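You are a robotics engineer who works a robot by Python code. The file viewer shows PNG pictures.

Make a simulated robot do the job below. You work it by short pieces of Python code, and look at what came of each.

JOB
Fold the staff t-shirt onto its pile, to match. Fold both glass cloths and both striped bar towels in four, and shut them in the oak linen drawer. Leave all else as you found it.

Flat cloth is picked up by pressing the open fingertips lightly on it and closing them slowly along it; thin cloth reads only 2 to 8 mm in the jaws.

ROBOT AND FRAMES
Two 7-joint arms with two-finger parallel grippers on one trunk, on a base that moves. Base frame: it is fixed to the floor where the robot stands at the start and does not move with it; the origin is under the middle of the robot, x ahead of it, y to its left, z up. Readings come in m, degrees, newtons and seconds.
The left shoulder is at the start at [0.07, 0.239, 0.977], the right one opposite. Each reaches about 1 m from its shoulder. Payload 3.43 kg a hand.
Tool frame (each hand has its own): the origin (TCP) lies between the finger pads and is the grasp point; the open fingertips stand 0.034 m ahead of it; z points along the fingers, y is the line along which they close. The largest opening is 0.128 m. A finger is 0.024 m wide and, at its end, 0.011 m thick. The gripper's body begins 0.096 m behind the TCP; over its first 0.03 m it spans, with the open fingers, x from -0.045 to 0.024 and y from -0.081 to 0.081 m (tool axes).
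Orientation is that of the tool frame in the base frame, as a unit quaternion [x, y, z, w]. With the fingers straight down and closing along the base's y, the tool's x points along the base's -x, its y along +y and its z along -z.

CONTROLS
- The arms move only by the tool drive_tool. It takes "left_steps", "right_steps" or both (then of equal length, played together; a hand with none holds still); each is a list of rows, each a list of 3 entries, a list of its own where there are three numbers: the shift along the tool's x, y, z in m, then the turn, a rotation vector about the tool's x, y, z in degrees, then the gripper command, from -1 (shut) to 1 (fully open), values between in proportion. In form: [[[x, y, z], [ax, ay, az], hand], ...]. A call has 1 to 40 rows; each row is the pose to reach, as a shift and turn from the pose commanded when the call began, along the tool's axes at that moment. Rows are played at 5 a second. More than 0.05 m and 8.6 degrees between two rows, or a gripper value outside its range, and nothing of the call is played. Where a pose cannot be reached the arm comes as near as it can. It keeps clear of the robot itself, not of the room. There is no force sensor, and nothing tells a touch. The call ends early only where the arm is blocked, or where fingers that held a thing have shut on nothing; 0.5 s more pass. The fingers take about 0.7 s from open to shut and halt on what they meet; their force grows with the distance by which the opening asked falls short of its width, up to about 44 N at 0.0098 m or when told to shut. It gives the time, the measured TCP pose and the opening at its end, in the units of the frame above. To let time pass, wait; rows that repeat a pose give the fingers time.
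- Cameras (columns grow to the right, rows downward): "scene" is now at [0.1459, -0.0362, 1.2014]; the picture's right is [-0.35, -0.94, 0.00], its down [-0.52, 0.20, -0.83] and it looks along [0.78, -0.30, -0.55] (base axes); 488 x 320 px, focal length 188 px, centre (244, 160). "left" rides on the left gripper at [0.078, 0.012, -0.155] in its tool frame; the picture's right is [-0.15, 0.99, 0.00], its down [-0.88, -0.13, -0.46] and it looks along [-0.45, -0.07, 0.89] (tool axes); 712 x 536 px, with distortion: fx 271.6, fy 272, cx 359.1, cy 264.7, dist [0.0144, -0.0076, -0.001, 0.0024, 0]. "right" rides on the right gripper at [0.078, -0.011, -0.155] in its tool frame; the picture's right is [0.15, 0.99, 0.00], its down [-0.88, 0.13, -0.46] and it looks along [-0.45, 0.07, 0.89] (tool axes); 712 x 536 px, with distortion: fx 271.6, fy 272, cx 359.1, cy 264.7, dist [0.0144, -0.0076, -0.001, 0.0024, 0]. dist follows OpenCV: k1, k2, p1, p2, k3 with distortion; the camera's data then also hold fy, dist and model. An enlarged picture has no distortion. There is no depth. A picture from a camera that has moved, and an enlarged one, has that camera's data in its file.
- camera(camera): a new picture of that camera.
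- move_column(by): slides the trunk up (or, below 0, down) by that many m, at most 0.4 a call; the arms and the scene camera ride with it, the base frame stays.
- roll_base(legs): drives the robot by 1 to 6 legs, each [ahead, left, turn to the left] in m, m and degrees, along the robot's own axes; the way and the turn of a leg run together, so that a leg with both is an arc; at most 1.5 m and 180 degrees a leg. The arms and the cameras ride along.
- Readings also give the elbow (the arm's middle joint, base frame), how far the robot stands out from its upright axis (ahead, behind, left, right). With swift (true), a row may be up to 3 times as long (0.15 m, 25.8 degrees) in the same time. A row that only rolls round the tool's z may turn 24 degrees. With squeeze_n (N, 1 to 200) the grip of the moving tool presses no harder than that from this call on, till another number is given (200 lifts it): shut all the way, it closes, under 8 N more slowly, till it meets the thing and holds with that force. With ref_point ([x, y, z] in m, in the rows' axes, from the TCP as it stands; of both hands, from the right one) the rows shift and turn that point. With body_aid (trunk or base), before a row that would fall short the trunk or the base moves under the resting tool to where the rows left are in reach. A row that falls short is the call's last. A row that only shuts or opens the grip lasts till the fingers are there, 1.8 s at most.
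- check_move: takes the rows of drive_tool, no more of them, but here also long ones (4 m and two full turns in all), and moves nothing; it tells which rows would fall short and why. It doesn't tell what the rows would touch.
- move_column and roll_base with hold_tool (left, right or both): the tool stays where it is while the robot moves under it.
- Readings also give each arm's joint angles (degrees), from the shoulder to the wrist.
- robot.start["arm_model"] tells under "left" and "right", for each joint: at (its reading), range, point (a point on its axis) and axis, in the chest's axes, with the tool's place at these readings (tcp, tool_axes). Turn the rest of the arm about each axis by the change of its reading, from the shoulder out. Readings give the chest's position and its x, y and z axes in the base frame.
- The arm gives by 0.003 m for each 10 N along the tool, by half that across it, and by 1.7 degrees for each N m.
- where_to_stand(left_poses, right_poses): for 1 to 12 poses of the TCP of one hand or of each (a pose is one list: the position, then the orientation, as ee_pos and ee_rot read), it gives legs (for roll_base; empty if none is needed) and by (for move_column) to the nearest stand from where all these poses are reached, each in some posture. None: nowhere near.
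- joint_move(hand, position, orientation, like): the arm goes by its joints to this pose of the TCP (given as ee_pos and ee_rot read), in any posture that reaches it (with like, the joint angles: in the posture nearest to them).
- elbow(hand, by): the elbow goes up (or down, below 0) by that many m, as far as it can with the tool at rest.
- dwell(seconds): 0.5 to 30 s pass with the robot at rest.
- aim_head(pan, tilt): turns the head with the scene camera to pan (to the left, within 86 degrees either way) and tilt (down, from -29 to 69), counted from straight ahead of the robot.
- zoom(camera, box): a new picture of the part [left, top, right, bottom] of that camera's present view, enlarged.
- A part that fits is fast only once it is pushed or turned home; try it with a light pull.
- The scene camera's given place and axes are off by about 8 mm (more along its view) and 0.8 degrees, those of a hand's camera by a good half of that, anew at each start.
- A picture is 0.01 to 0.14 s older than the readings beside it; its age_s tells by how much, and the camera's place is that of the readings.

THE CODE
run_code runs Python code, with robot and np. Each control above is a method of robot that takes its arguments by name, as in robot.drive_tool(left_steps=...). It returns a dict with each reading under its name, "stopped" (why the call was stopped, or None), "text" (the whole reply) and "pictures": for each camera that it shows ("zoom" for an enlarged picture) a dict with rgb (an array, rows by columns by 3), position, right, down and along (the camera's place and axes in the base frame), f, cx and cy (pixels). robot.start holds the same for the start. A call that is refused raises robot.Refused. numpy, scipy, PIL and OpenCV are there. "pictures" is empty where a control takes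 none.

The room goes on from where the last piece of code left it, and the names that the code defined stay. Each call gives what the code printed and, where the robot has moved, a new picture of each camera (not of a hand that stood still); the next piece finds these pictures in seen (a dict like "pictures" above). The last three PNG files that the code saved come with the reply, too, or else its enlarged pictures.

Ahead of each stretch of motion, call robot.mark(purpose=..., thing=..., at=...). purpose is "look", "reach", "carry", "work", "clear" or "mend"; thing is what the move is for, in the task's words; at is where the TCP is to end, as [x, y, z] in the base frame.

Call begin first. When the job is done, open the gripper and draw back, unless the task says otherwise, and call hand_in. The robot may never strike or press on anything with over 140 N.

Request:
begin()

```text
The code runs in /workdir/runs/start0.
time: 0.0
left_ee_pos: [0.6108, 0.05, 0.8513]
left_ee_rot: [-0.001, 1.0, 0.001, -0.001]
left_gripper_width: 0.128
left_joint angles: [99.1, 20.6, -86.0, 92.5, 98.8, -96.8, 72.7]
left_elbow: [0.477, 0.36, 1.045]
right_ee_pos: [0.3918, -0.3457, 0.8865]
right_ee_rot: [0.0, 1.0, 0.001, 0.0]
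right_gripper_width: 0.128
right_joint angles: [119.5, 70.5, -95.4, 134.5, -67.3, 98.9, -114.7]
right_elbow: [0.222, -0.633, 1.06]
trunk travel left (down, up): [-0.457, 0.483]
robot x, y, heading: [-0.0017, 0.0042, 0.2]
stands out: [0.66, 0.3, 0.43, 0.7]
chest position: [0.0036, -0.0013, 0.9768]
chest axes: [[1.0, 0.0, -0.0037], [0.0, 1.0, 0.0013], [0.0037, -0.0013, 1.0]]
head pan, tilt: [-20.7, 33.3]
at 0 s; pictures: scene, right, left
```

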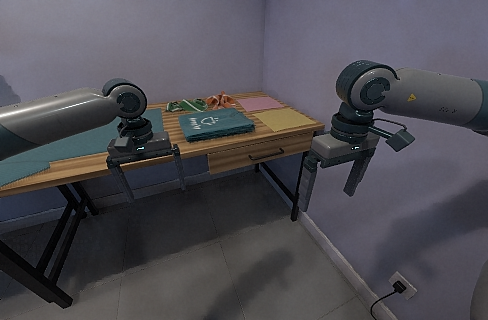

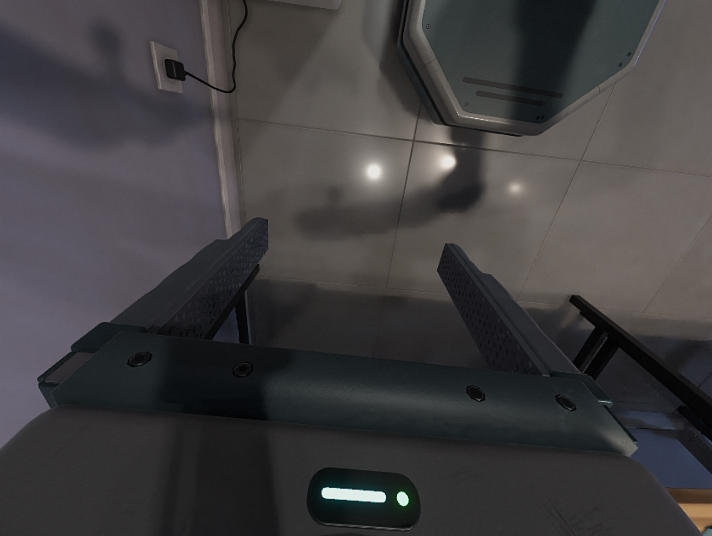

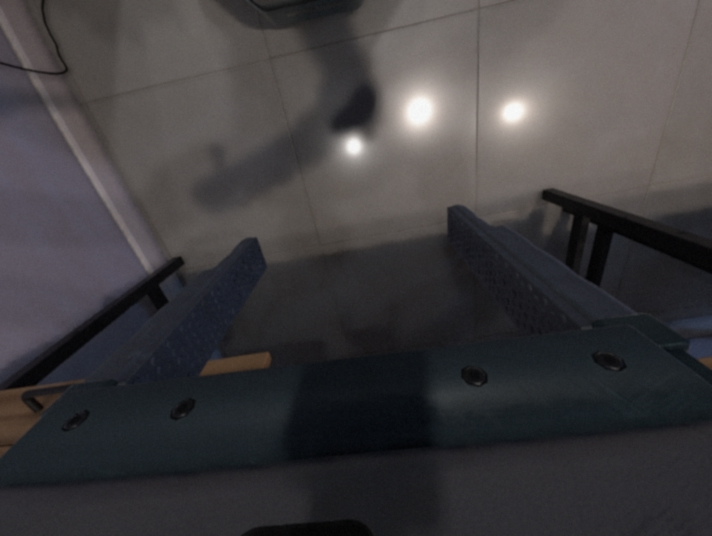

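```python
print(robot.start.keys())
print(robot.start['text'] if 'text' in robot.start else '')
import json
print(robot.start['arm_model'])
p=robot.start['pictures']['scene']
print({k:v for k,v in p.items() if k!='rgb'})
r=robot.zoom(camera='scene',box=[150,70,330,190])
print({k:v for k,v in r['pictures']['zoom'].items() if k!='rgb'}, r['pictures']['zoom']['rgb'].shape)
r=robot.zoom(camera='scene',box=[0,80,180,200])
```

```text
dict_keys(['stopped', 'text', 'time', 'left_ee_pos', 'left_ee_rot', 'left_gripper_width', 'left_joint angles', 'left_elbow', 'right_ee_pos', 'right_ee_rot', 'right_gripper_width', 'right_joint angles', 'right_elbow', 'trunk travel left (down, up)', 'robot x, y, heading', 'stands out', 'chest position', 'chest axes', 'head pan, tilt', 'pictures', 'arm_model'])
time: 0.0
left_ee_pos: [0.6108, 0.05, 0.8513]
left_ee_rot: [-0.001, 1.0, 0.001, -0.001]
left_gripper_width: 0.128
left_joint angles: [99.1, 20.6, -86.0, 92.5, 98.8, -96.8, 72.7]
left_elbow: [0.477, 0.36, 1.045]
right_ee_pos: [0.3918, -0.3457, 0.8865]
right_ee_rot: [0.0, 1.0, 0.001, 0.0]
right_gripper_width: 0.128
right_joint angles: [119.5, 70.5, -95.4, 134.5, -67.3, 98.9, -114.7]
right_elbow: [0.222, -0.633, 1.06]
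trunk travel left (down, up): [-0.457, 0.483]
robot x, y, heading: [-0.0017, 0.0042, 0.2]
stands out: [0.66, 0.3, 0.43, 0.7]
chest position: [0.0036, -0.0013, 0.9768]
chest axes: [[1.0, 0.0, -0.0037], [0.0, 1.0, 0.0013], [0.0037, -0.0013, 1.0]]
head pan, tilt: [-20.7, 33.3]
{'left': {'at': [99.13, 20.64, -85.97, 92.47, 98.76, -96.76, 72.7], 'range': [[-66.0, 170.0], [-23.0, 147.0], [-147.0, 147.0], [2.0, 144.0], [-164.0, 164.0], [-115.0, 115.0], [-172.0, 172.0]], 'point': [[0.0664, 0.1646, 0.0004], [0.0664, 0.2407, 0.0003], [0.185, 0.286, 0.0198], [0.4729, 0.3613, 0.0694], [0.5353, 0.2695, 0.0875], [0.6029, 0.0526, 0.1153], [0.6033, 0.0525, 0.0603]], 'axis': [[0.0, -1.0, 0.0013], [-0.1624, 0.0013, 0.9867], [-0.9234, -0.3527, -0.1515], [0.1865, -0.0671, -0.9802], [-0.2955, 0.9477, -0.121], [-0.9544, -0.2983, -0.0059], [-0.0066, 0.0014, 1.0]], 'slides': [False, False, False, False, False, False, False], 'tcp': [0.6045, 0.0522, -0.1207], 'tool_axes': [[-1.0, -0.0009, -0.0066], [-0.0009, 1.0, -0.0014], [0.0066, -0.0014, -1.0]]}, 'right': {'at': [119.49, 70.53, -95.43, 134.54, -67.34, 98.86, -114.66], 'range': [[-66.0, 170.0], [-23.0, 147.0], [-147.0, 147.0], [2.0, 144.0], [-164.0, 164.0], [-115.0, 115.0], [-172.0, 172.0]], 'point': [[0.0663, -0.162, 0.0008], [0.0663, -0.2382, 0.0009], [0.1036, -0.3593, 0.0223], [0.2185, -0.6311, 0.0847], [0.2893, -0.5487, 0.1141], [0.3835, -0.3432, 0.1498], [0.3839, -0.3433, 0.0948]], 'axis': [[0.0, -1.0, 0.0013], [0.4956, -0.0011, -0.8686], [0.2895, -0.9426, 0.1664], [-0.4158, 0.0327, 0.9089], [0.4115, 0.898, 0.1559], [-0.9086, 0.4175, -0.0068], [0.007, -0.0011, -1.0]], 'slides': [False, False, False, False, False, False, False], 'tcp': [0.3851, -0.3434, -0.0862], 'tool_axes': [[-1.0, 0.0003, -0.007], [0.0004, 1.0, -0.0011], [0.007, -0.0011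, -1.0]]}}
{'position': array([ 0.1459, -0.0362,  1.2014]), 'right': array([-3.541e-01, -9.352e-01,  1.000e-04]), 'down': array([-0.5163,  0.1954, -0.8338]), 'along': array([ 0.7798, -0.2953, -0.5521]), 'f': 188.4, 'cx': 244.0, 'cy': 160.0, 'age_s': 0.048}
{'position': array([ 0.1459, -0.0362,  1.2014]), 'right': array([-3.541e-01, -9.352e-01,  1.000e-04]), 'down': array([-0.5163,  0.1954, -0.8338]), 'along': array([ 0.7798, -0.2953, -0.5521]), 'f': 502.4, 'cx': 254.7, 'cy': 240.0, 'age_s': 0.048} (320, 488, 3)
at 0 s; pictures: 002_zoom.png, 003_zoom.png
```

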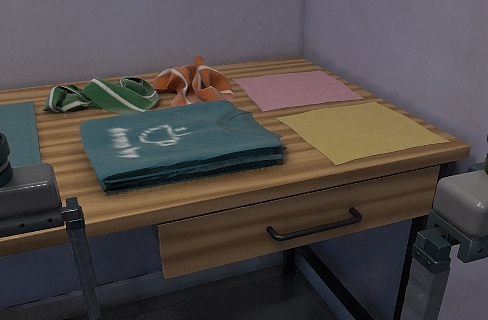

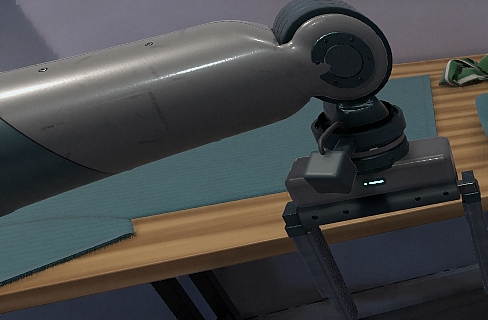

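```python
import cv2, os
from PIL import Image
from scipy.spatial.transform import Rotation as R, Slerp
np.set_printoptions(precision=4,suppress=True,linewidth=160)
def ray(p,u,v):
    if 'dist' in p and p.get('dist') is not None:
        K=np.array([[p['f'],0,p['cx']],[0,p.get('fy',p['f']),p['cy']],[0,0,1]])
        x,y=cv2.undistortPoints(np.array([[[u,v]]],float),K,np.array(p['dist'],float))[0,0]
    else:
        x=(u-p['cx'])/p['f']; y=(v-p['cy'])/p.get('fy',p['f'])
    d=np.array(p['along'])+x*np.array(p['right'])+y*np.array(p['down'])
    return d/np.linalg.norm(d)
def onz(p,u,v,z):
    d=ray(p,u,v); o=np.array(p['position']); return o+d*(z-o[2])/d[2]
def proj(p,P):
    P=np.atleast_2d(np.array(P,float))-np.array(p['position'])
    c=np.stack([P@np.array(p['right']),P@np.array(p['down']),P@np.array(p['along'])],1)
    x=c[:,0]/c[:,2]; y=c[:,1]/c[:,2]
    if p.get('dist') is not None:
        k1,k2,p1,p2,k3=p['dist']; r2=x*x+y*y; rad=1+k1*r2+k2*r2*r2+k3*r2**3
        x,y=x*rad+2*p1*x*y+p2*(r2+2*x*x), y*rad+p1*(r2+2*y*y)+2*p2*x*y
    return np.stack([p['cx']+p['f']*x,p['cy']+p.get('fy',p['f'])*y],1)
def tri(obs):
    A=np.zeros((3,3));b=np.zeros(3)
    for p,u,v in obs:
        d=ray(p,u,v);M=np.eye(3)-np.outer(d,d);A+=M;b+=M@np.array(p['position'])
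    X=np.linalg.solve(A,b)
    return X,[float(np.linalg.norm(proj(p,X)[0]-[u,v])) for p,u,v in obs]
def save(a,name,s=1):
    im=Image.fromarray(np.asarray(a).astype(np.uint8))
    if s!=1: im=im.resize((int(im.width*s),int(im.height*s)),Image.BICUBIC)
    im.save(name)
S0=robot.start['pictures']['scene']
print({k:v for k,v in robot.start['pictures']['left'].items() if k!='rgb'})
a=robot.zoom(camera='scene',box=[175,100,265,150])['pictures']['zoom']; save(a['rgb'],'a.png',2)
b=robot.zoom(camera='scene',box=[160,78,245,125])['pictures']['zoom']; save(b['rgb'],'b.png',2)
save(S0['rgb'],'c.png',3)
```

```text
{'position': array([0.5333, 0.0606, 1.0063]), 'right': array([0.1448, 0.9895, 0.0007]), 'down': array([ 0.8813, -0.1293,  0.4546]), 'along': array([ 0.4499, -0.0652, -0.8907]), 'f': 271.6, 'cx': 359.1, 'cy': 264.7, 'fy': 272.0, 'dist': array([ 0.0144, -0.0076, -0.001 ,  0.0024,  0.    ]), 'model': 'radial', 'age_s': 0.049}
at 0 s; pictures: a.png, b.png, c.png
```

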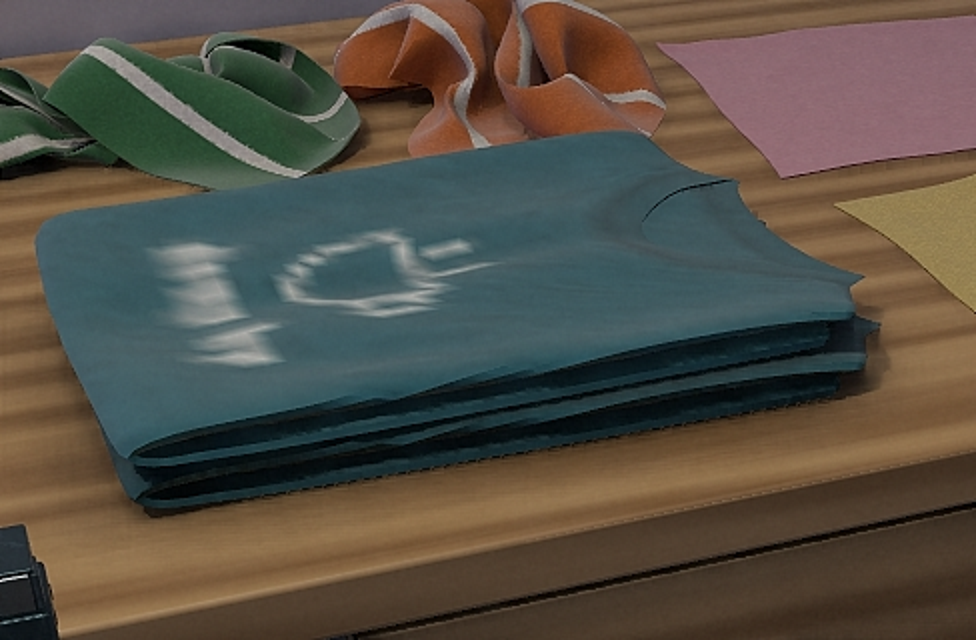

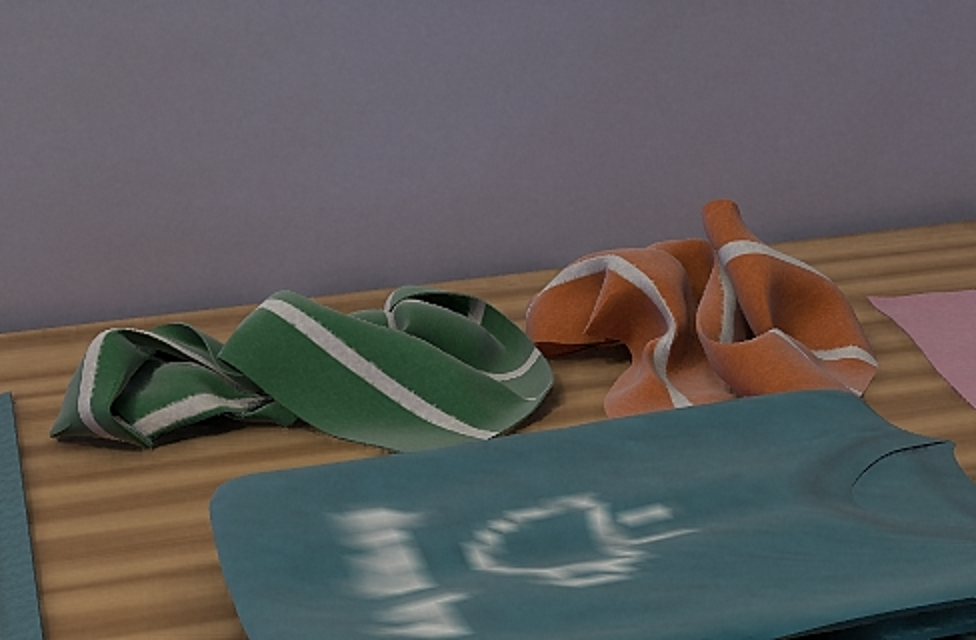

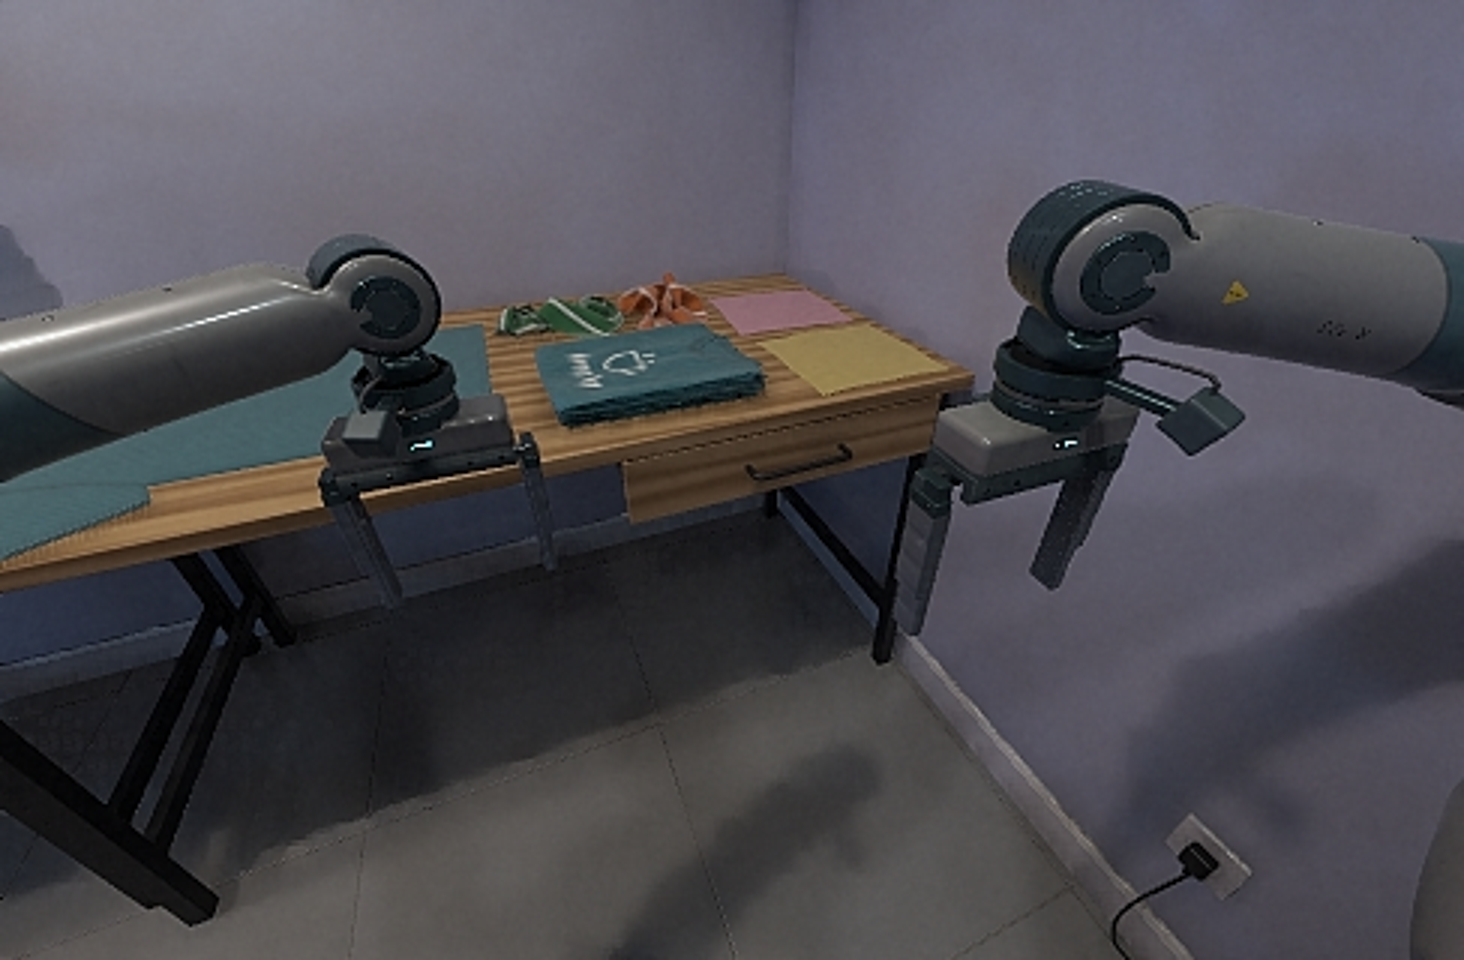

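```python
print('leg',onz(S0,882/3,662/3,0), 'backleg',onz(S0,770/3,517/3,0),'wall',onz(S0,1000/3,770/3,0),onz(S0,1180/3,950/3,0), 'backwall',onz(S0,600/3,545/3,0), 'leftfoot',onz(S0,205/3,922/3,0))
for z in (0.72,0.75,0.78,0.8):
    print(z,[onz(S0,u/3,v/3,z)[:2] for u,v in [(972,376),(785,274),(2,565),(440,312),(600,445)]])
robot.mark(purpose='look',thing='the staff t-shirt and the table',at=[0.6108,0.05,0.8513])
r=robot.aim_head(pan=20,tilt=30)
print(r['text'])
```

```text
leg [ 0.9066 -0.7398  0.    ] backleg [ 1.5761 -0.7202  0.    ] wall [ 0.5713 -0.819   0.    ] [ 0.2132 -0.8794  0.    ] backwall [ 1.6349 -0.1371  0.    ] leftfoot [0.8504 0.6916 0.    ]
0.72 [array([ 1.0208, -0.9158]), array([ 1.959 , -0.9172]), array([0.9696, 0.633 ]), array([1.9116, 0.1691]), array([ 1.0063, -0.1218])]
0.75 [array([ 0.9662, -0.861 ]), array([ 1.846 , -0.8623]), array([0.9183, 0.5913]), array([1.8016, 0.1563]), array([ 0.9526, -0.1165])]
0.78 [array([ 0.9117, -0.8062]), array([ 1.733 , -0.8074]), array([0.867 , 0.5496]), array([1.6916, 0.1435]), array([ 0.899 , -0.1111])]
0.8 [array([ 0.8754, -0.7696]), array([ 1.6577, -0.7708]), array([0.8327, 0.5218]), array([1.6182, 0.135 ]), array([ 0.8633, -0.1076])]
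time: 1.5
left_ee_pos: [0.611, 0.0498, 0.8516]
left_ee_rot: [-0.001, 1.0, 0.001, -0.001]
left_gripper_width: 0.128
left_joint angles: [99.2, 20.6, -86.0, 92.3, 98.8, -96.8, 72.7]
left_elbow: [0.477, 0.359, 1.045]
right_ee_pos: [0.3918, -0.3463, 0.8864]
right_ee_rot: [0.0, 1.0, 0.001, -0.001]
right_gripper_width: 0.128
right_joint angles: [119.5, 70.6, -95.4, 134.5, -67.3, 98.9, -114.8]
right_elbow: [0.222, -0.633, 1.059]
trunk travel left (down, up): [-0.457, 0.483]
robot x, y, heading: [-0.0017, 0.0042, 0.2]
stands out: [0.66, 0.3, 0.43, 0.71]
chest position: [0.0036, -0.0013, 0.9768]
chest axes: [[1.0, 0.0, -0.0037], [0.0, 1.0, 0.0013], [0.0037, -0.0013, 1.0]]
head pan, tilt: [20.1, 30.0]
at 1 s; pictures: scene
```

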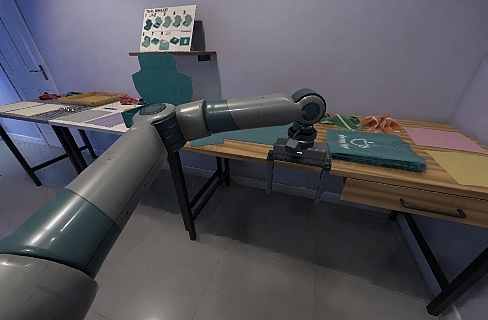

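```python
S1=seen['scene']
a=robot.zoom(camera='scene',box=[130,0,210,56])['pictures']['zoom']; save(a['rgb'],'a.png',2.5)
b=robot.zoom(camera='scene',box=[90,40,250,150])['pictures']['zoom']; save(b['rgb'],'b.png',2)
c=robot.zoom(camera='scene',box=[0,70,160,175])['pictures']['zoom']; save(c['rgb'],'c.png',2)
```

```text
at 1 s; pictures: a.png, b.png, c.png
```

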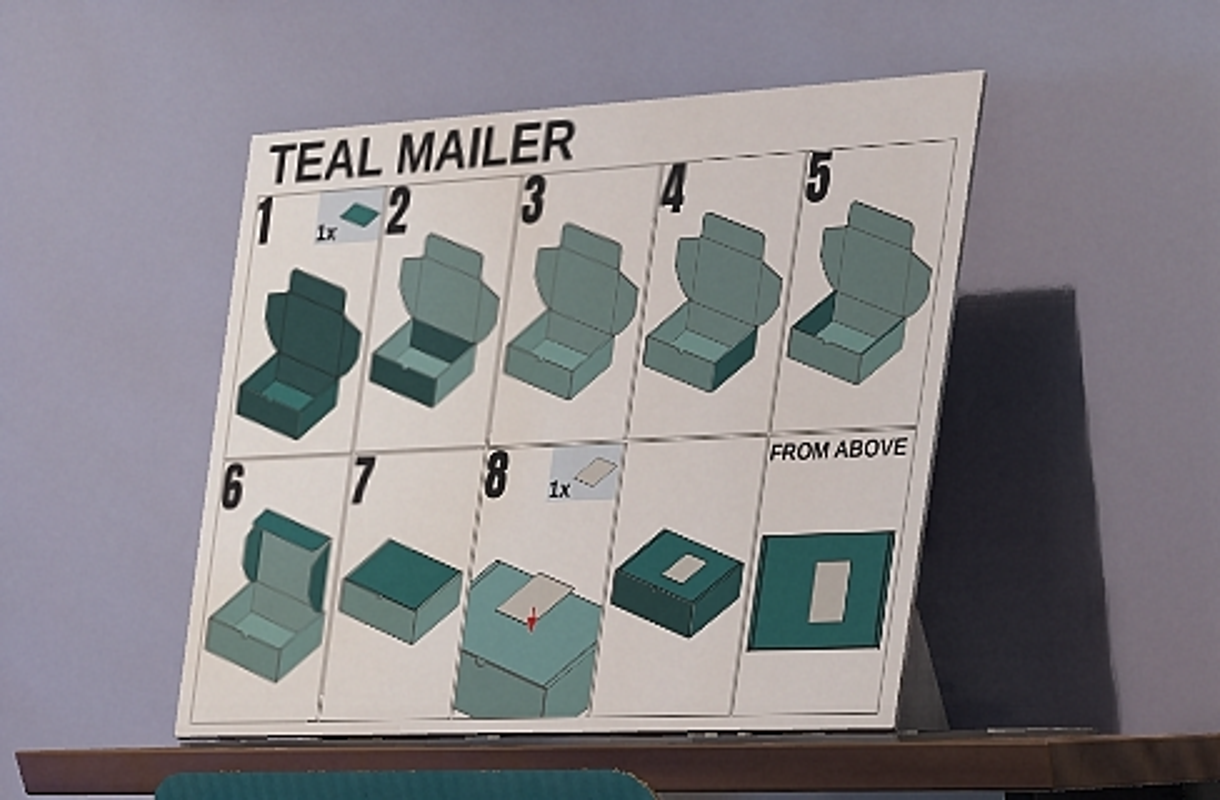

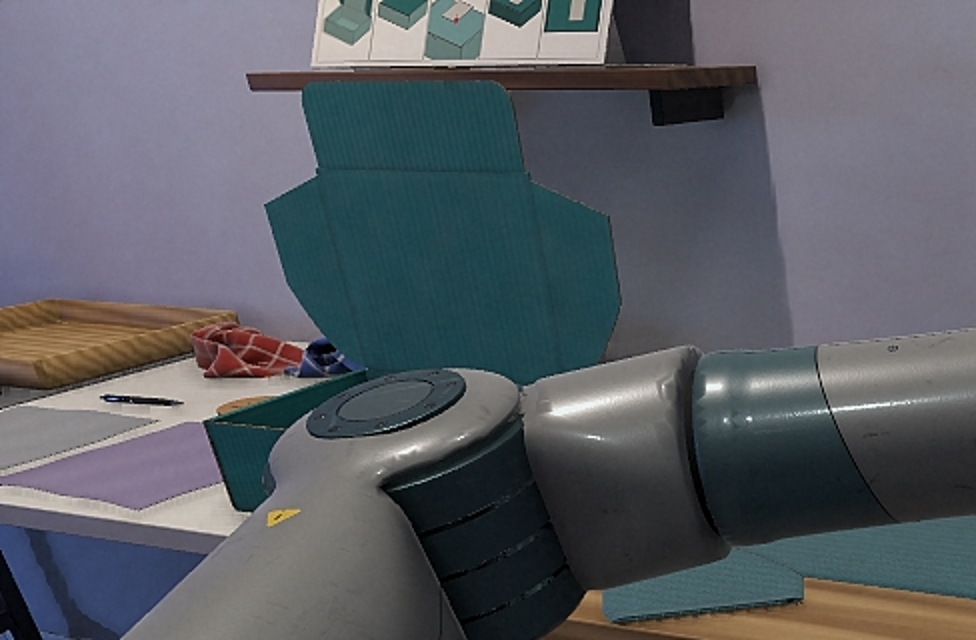

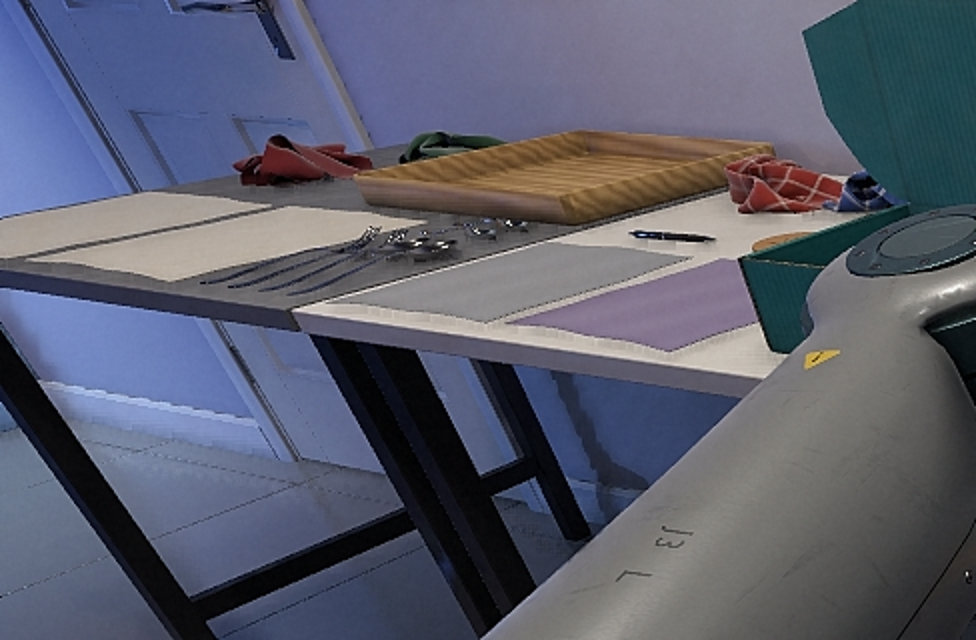

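```python
robot.mark(purpose='reach',thing='the staff t-shirt (trunk up to working height)',at=[0.611,0.05,1.15])
r=robot.move_column(by=0.30)
print(r['text'])
S2=robot.camera(camera='scene')['pictures']['scene']
save(S2['rgb'],'a.png',3)
b=robot.zoom(camera='scene',box=[150,110,350,240])['pictures']['zoom']; save(b['rgb'],'b.png',2.5)
```

```text
time: 5.6
left_ee_pos: [0.611, 0.0493, 1.15]
left_ee_rot: [0.0, 1.0, 0.001, -0.001]
left_gripper_width: 0.128
left_joint angles: [99.0, 20.7, -86.0, 92.7, 98.7, -96.7, 72.9]
left_elbow: [0.477, 0.36, 1.344]
right_ee_pos: [0.392, -0.3462, 1.1862]
right_ee_rot: [0.0, 1.0, 0.001, -0.001]
right_gripper_width: 0.128
right_joint angles: [119.2, 70.6, -95.3, 134.7, -67.4, 98.8, -114.6]
right_elbow: [0.222, -0.633, 1.36]
trunk travel left (down, up): [-0.757, 0.183]
robot x, y, heading: [-0.0017, 0.0042, 0.2]
stands out: [0.66, 0.3, 0.43, 0.71]
chest position: [0.0048, -0.0017, 1.2776]
chest axes: [[1.0, 0.0, -0.0038], [0.0, 1.0, 0.0013], [0.0038, -0.0013, 1.0]]
head pan, tilt: [20.1, 30.0]
at 6 s; pictures: scene, right, left, a.png, b.png
```

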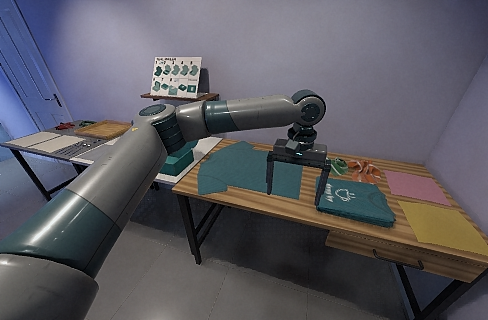

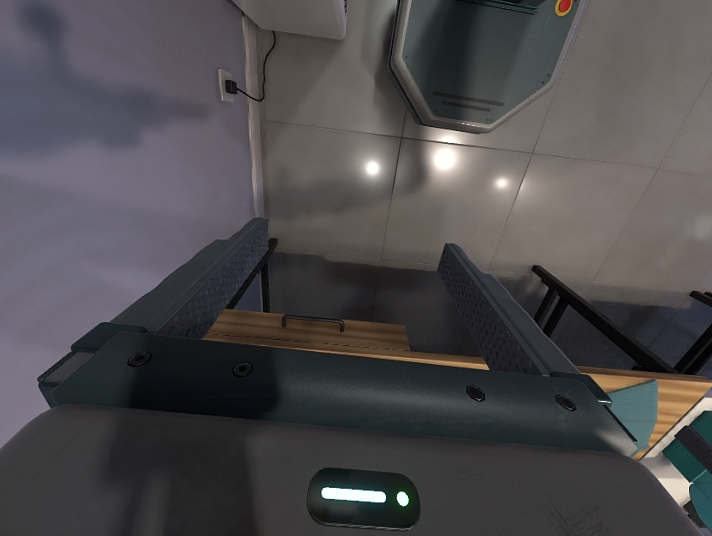

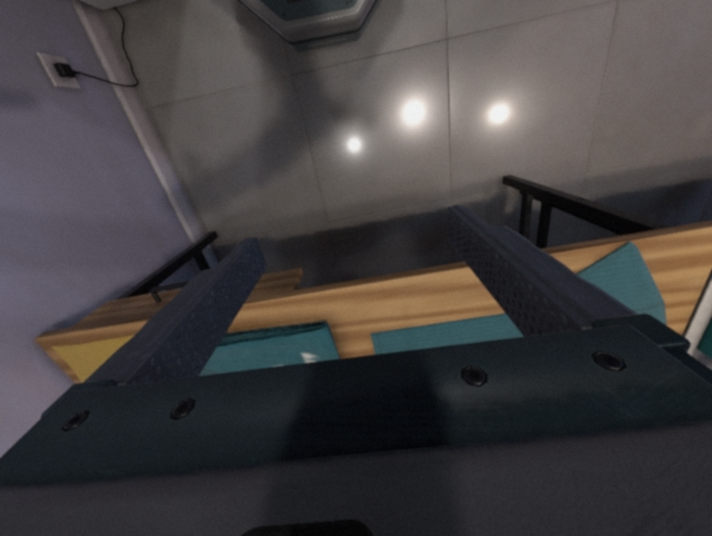

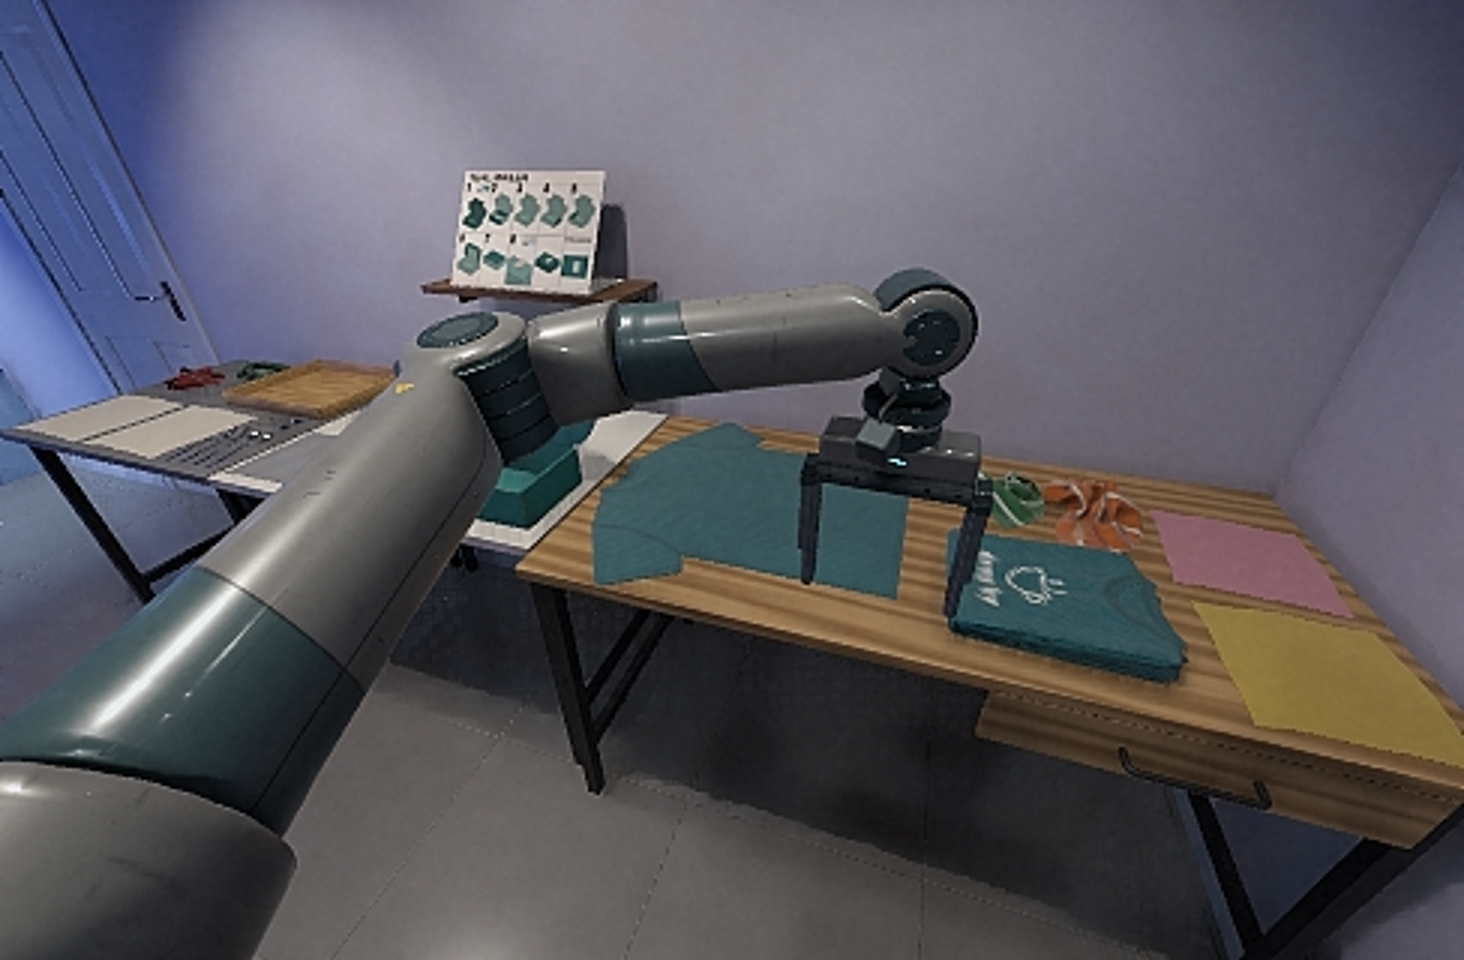

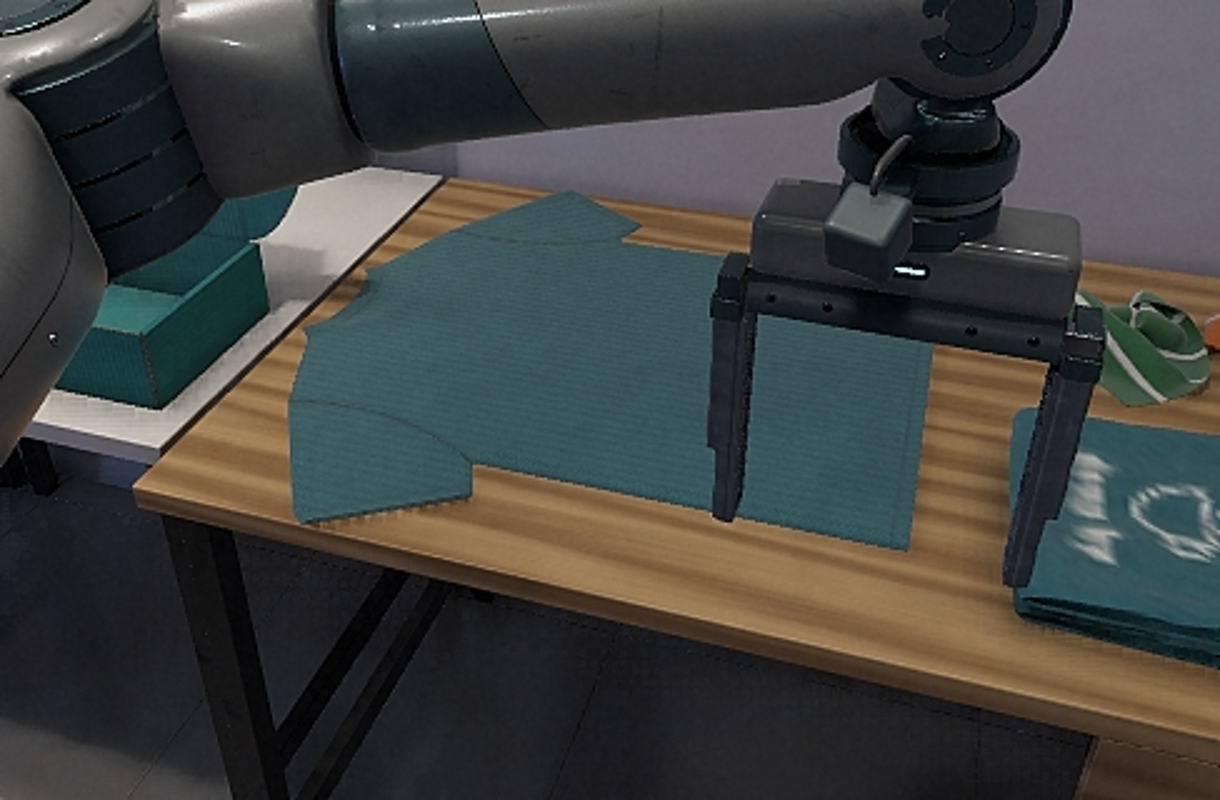

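```python
def ortho(p,z,x0,x1,y0,y1,res=0.001,grid=0.05,lab=True):
    # picture: up = +x, left = +y
    xs=np.arange(x1,x0,-res); ys=np.arange(y1,y0,-res)
    Y,X=np.meshgrid(ys,xs)
    P=np.stack([X.ravel(),Y.ravel(),np.full(X.size,z)],1)
    uv=proj(p,P)
    dep=(P-np.array(p['position']))@np.array(p['along'])
    c=(P-np.array(p['position'])); rr=np.hypot(c@np.array(p['right']),c@np.array(p['down']))/np.maximum(dep,1e-6)
    uv[(dep<0.01)|(rr>1.9)]=-100
    uv=uv.reshape(X.shape+(2,)).astype(np.float32)
    im=cv2.remap(np.ascontiguousarray(p['rgb']).astype(np.uint8),uv[...,0]-0.5*0,uv[...,1]-0.5*0,cv2.INTER_CUBIC,borderValue=0)
    if grid: im=drawgrid(im,x0,x1,y0,y1,res,grid)
    return im
def drawgrid(im,x0,x1,y0,y1,res,grid):
    im=im.copy(); ov=im.copy()
    for x in np.arange(np.ceil(x0/grid)*grid,x1,grid):
        r_=int(round((x1-x)/res)); cv2.line(ov,(0,r_),(im.shape[1],r_),(255,255,255),1)
    for y in np.arange(np.ceil(y0/grid)*grid,y1,grid):
        c_=int(round((y1-y)/res)); cv2.line(ov,(c_,0),(c_,im.shape[0]),(255,255,255),1)
    im=cv2.addWeighted(ov,0.22,im,0.78,0)
    for x in np.arange(np.ceil(x0/grid)*grid,x1,grid):
        r_=int(round((x1-x)/res)); cv2.putText(im,'%.2f'%x,(2,r_-2),cv2.FONT_HERSHEY_SIMPLEX,0.4,(255,255,0),1)
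    for y in np.arange(np.ceil(y0/grid)*grid,y1,grid):
        c_=int(round((y1-y)/res)); cv2.putText(im,'%.2f'%y,(c_+2,12),cv2.FONT_HERSHEY_SIMPLEX,0.4,(255,255,0),1)
    return im
Z2=b
def z1(x,y): return 170+(x/2-244)/2.909, 95+(y/2-160)/2.909
print(tri([(S1,*z1(606,621)),(Z2,300/2.5,522/2.5)]))
print(tri([(S1,*z1(803,602)),(Z2,472/2.5,498/2.5)]))
print(tri([(S0,763/3,340/3),(S2,1193/3,603/3)]))
print(tri([(S0,826/3,394/3),(S2,1253/3,722/3)]))
print(tri([(S0,744/3,335/3),(S2,1173/3,581/3)]))
print(tri([(S0,492/3,393/3),(S2,897/3,597/3)]))
ims=[ortho(p,0.79,0.8,1.7,-0.85,0.8,0.00125,0.1) for p in (S0,S1,S2)]
save(ims[2],'a.png'); save(ims[0]//2+ims[2]//2,'b.png')
```

```text
(array([0.8237, 0.5507, 0.8094]), [0.7279396971614024, 1.5164935666444825])
(array([0.9098, 0.4149, 0.8096]), [0.2771879807807183, 0.568401799968219])
(array([ 1.1357, -0.4743,  0.8162]), [0.3220500871813594, 0.4653525129284025])
(array([ 0.893 , -0.4843,  0.8041]), [0.1927493098028498, 0.3096913269593201])
(array([ 1.2144, -0.467 ,  0.8019]), [0.09392323894988276, 0.12918258170715372])
(array([0.8877, 0.019 , 0.8894]), [0.6894402991378128, 0.5488054698667375])
at 6 s; pictures: a.png, b.png
```

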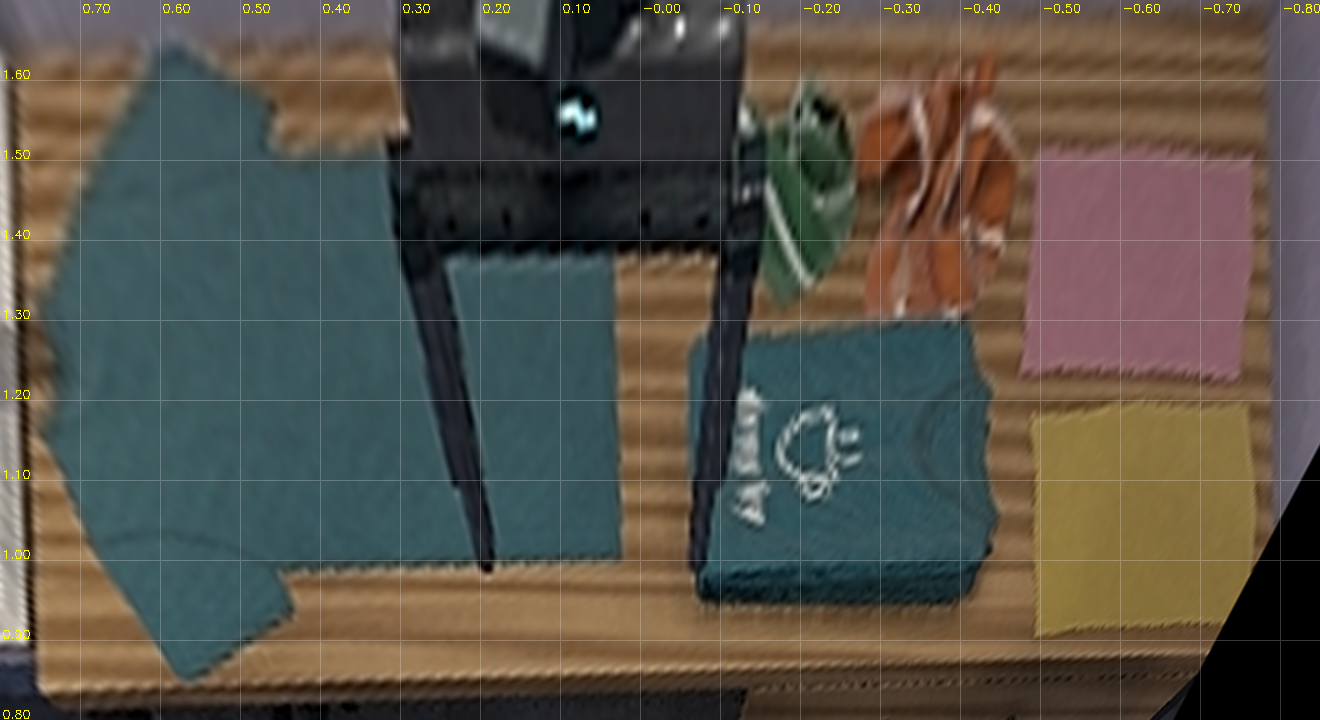

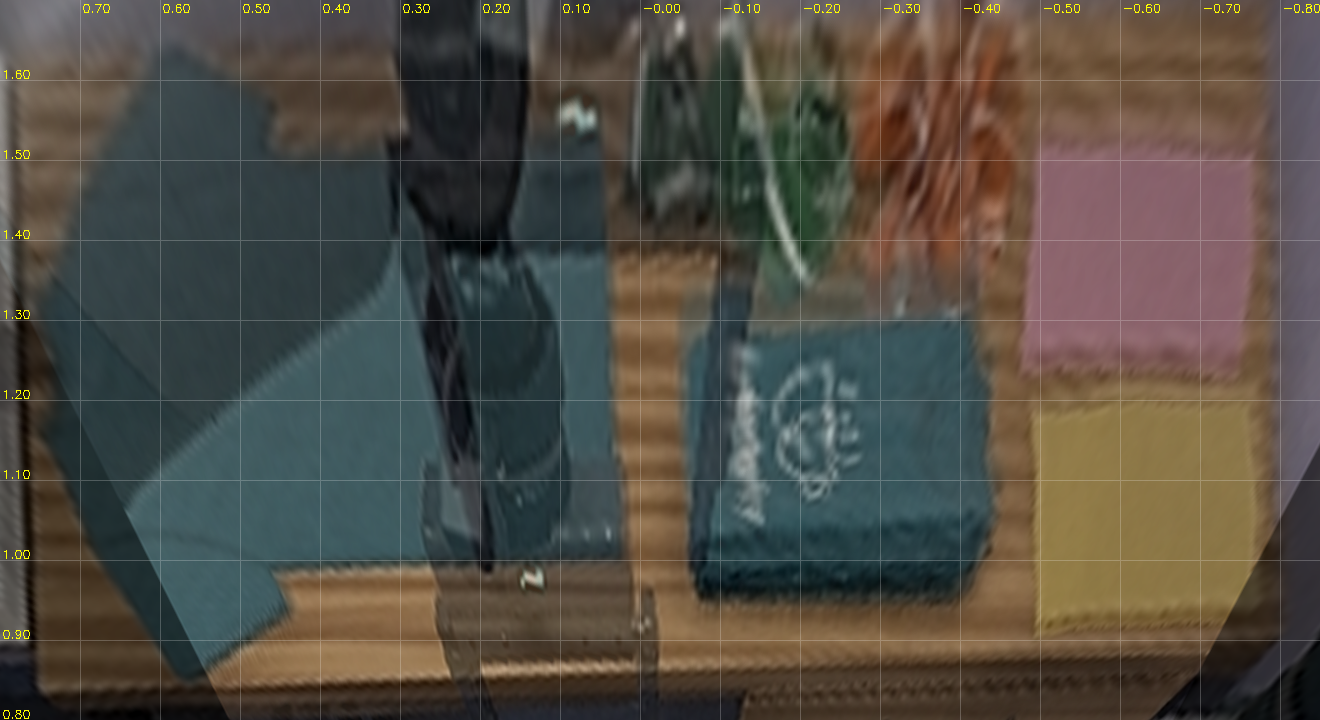

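```python
R2=robot.camera(camera='right')['pictures']['right']; L2=robot.camera(camera='left')['pictures']['left']
R0=robot.start['pictures']['right']; L0=robot.start['pictures']['left']
print('base front-right top',tri([(R0,455,127),(R2,426,122)]))
print('base front-left top',tri([(R0,535,131),(R2,484,129)]))
a=robot.zoom(camera='right',box=[370,0,610,150])['pictures']['zoom']; save(a['rgb'],'a.png',1.5)
b=robot.zoom(camera='scene',box=[305,165,405,235])['pictures']['zoom']; save(b['rgb'],'b.png',2.5); ZP=b
c=robot.zoom(camera='left',box=[0,200,712,420])['pictures']['zoom']; save(c['rgb'],'c.png',1.5)
for z in (0.2,0.25,0.3): print(onz(R2,480,10,z),onz(R2,455,128,z))
```

```text
base front-right top (array([ 0.2825, -0.1517,  0.3861]), [3.610484622979157, 2.436494585896171])
base front-left top (array([0.2663, 0.0649, 0.3081]), [0.5078145219584742, 0.31886325886839967])
[-0.0607 -0.0244  0.2   ] [0.2722 0.0008 0.2   ]
[-0.0443 -0.0389  0.25  ] [ 0.2741 -0.0149  0.25  ]
[-0.0278 -0.0535  0.3   ] [ 0.276  -0.0306  0.3   ]
at 6 s; pictures: a.png, b.png, c.png
```

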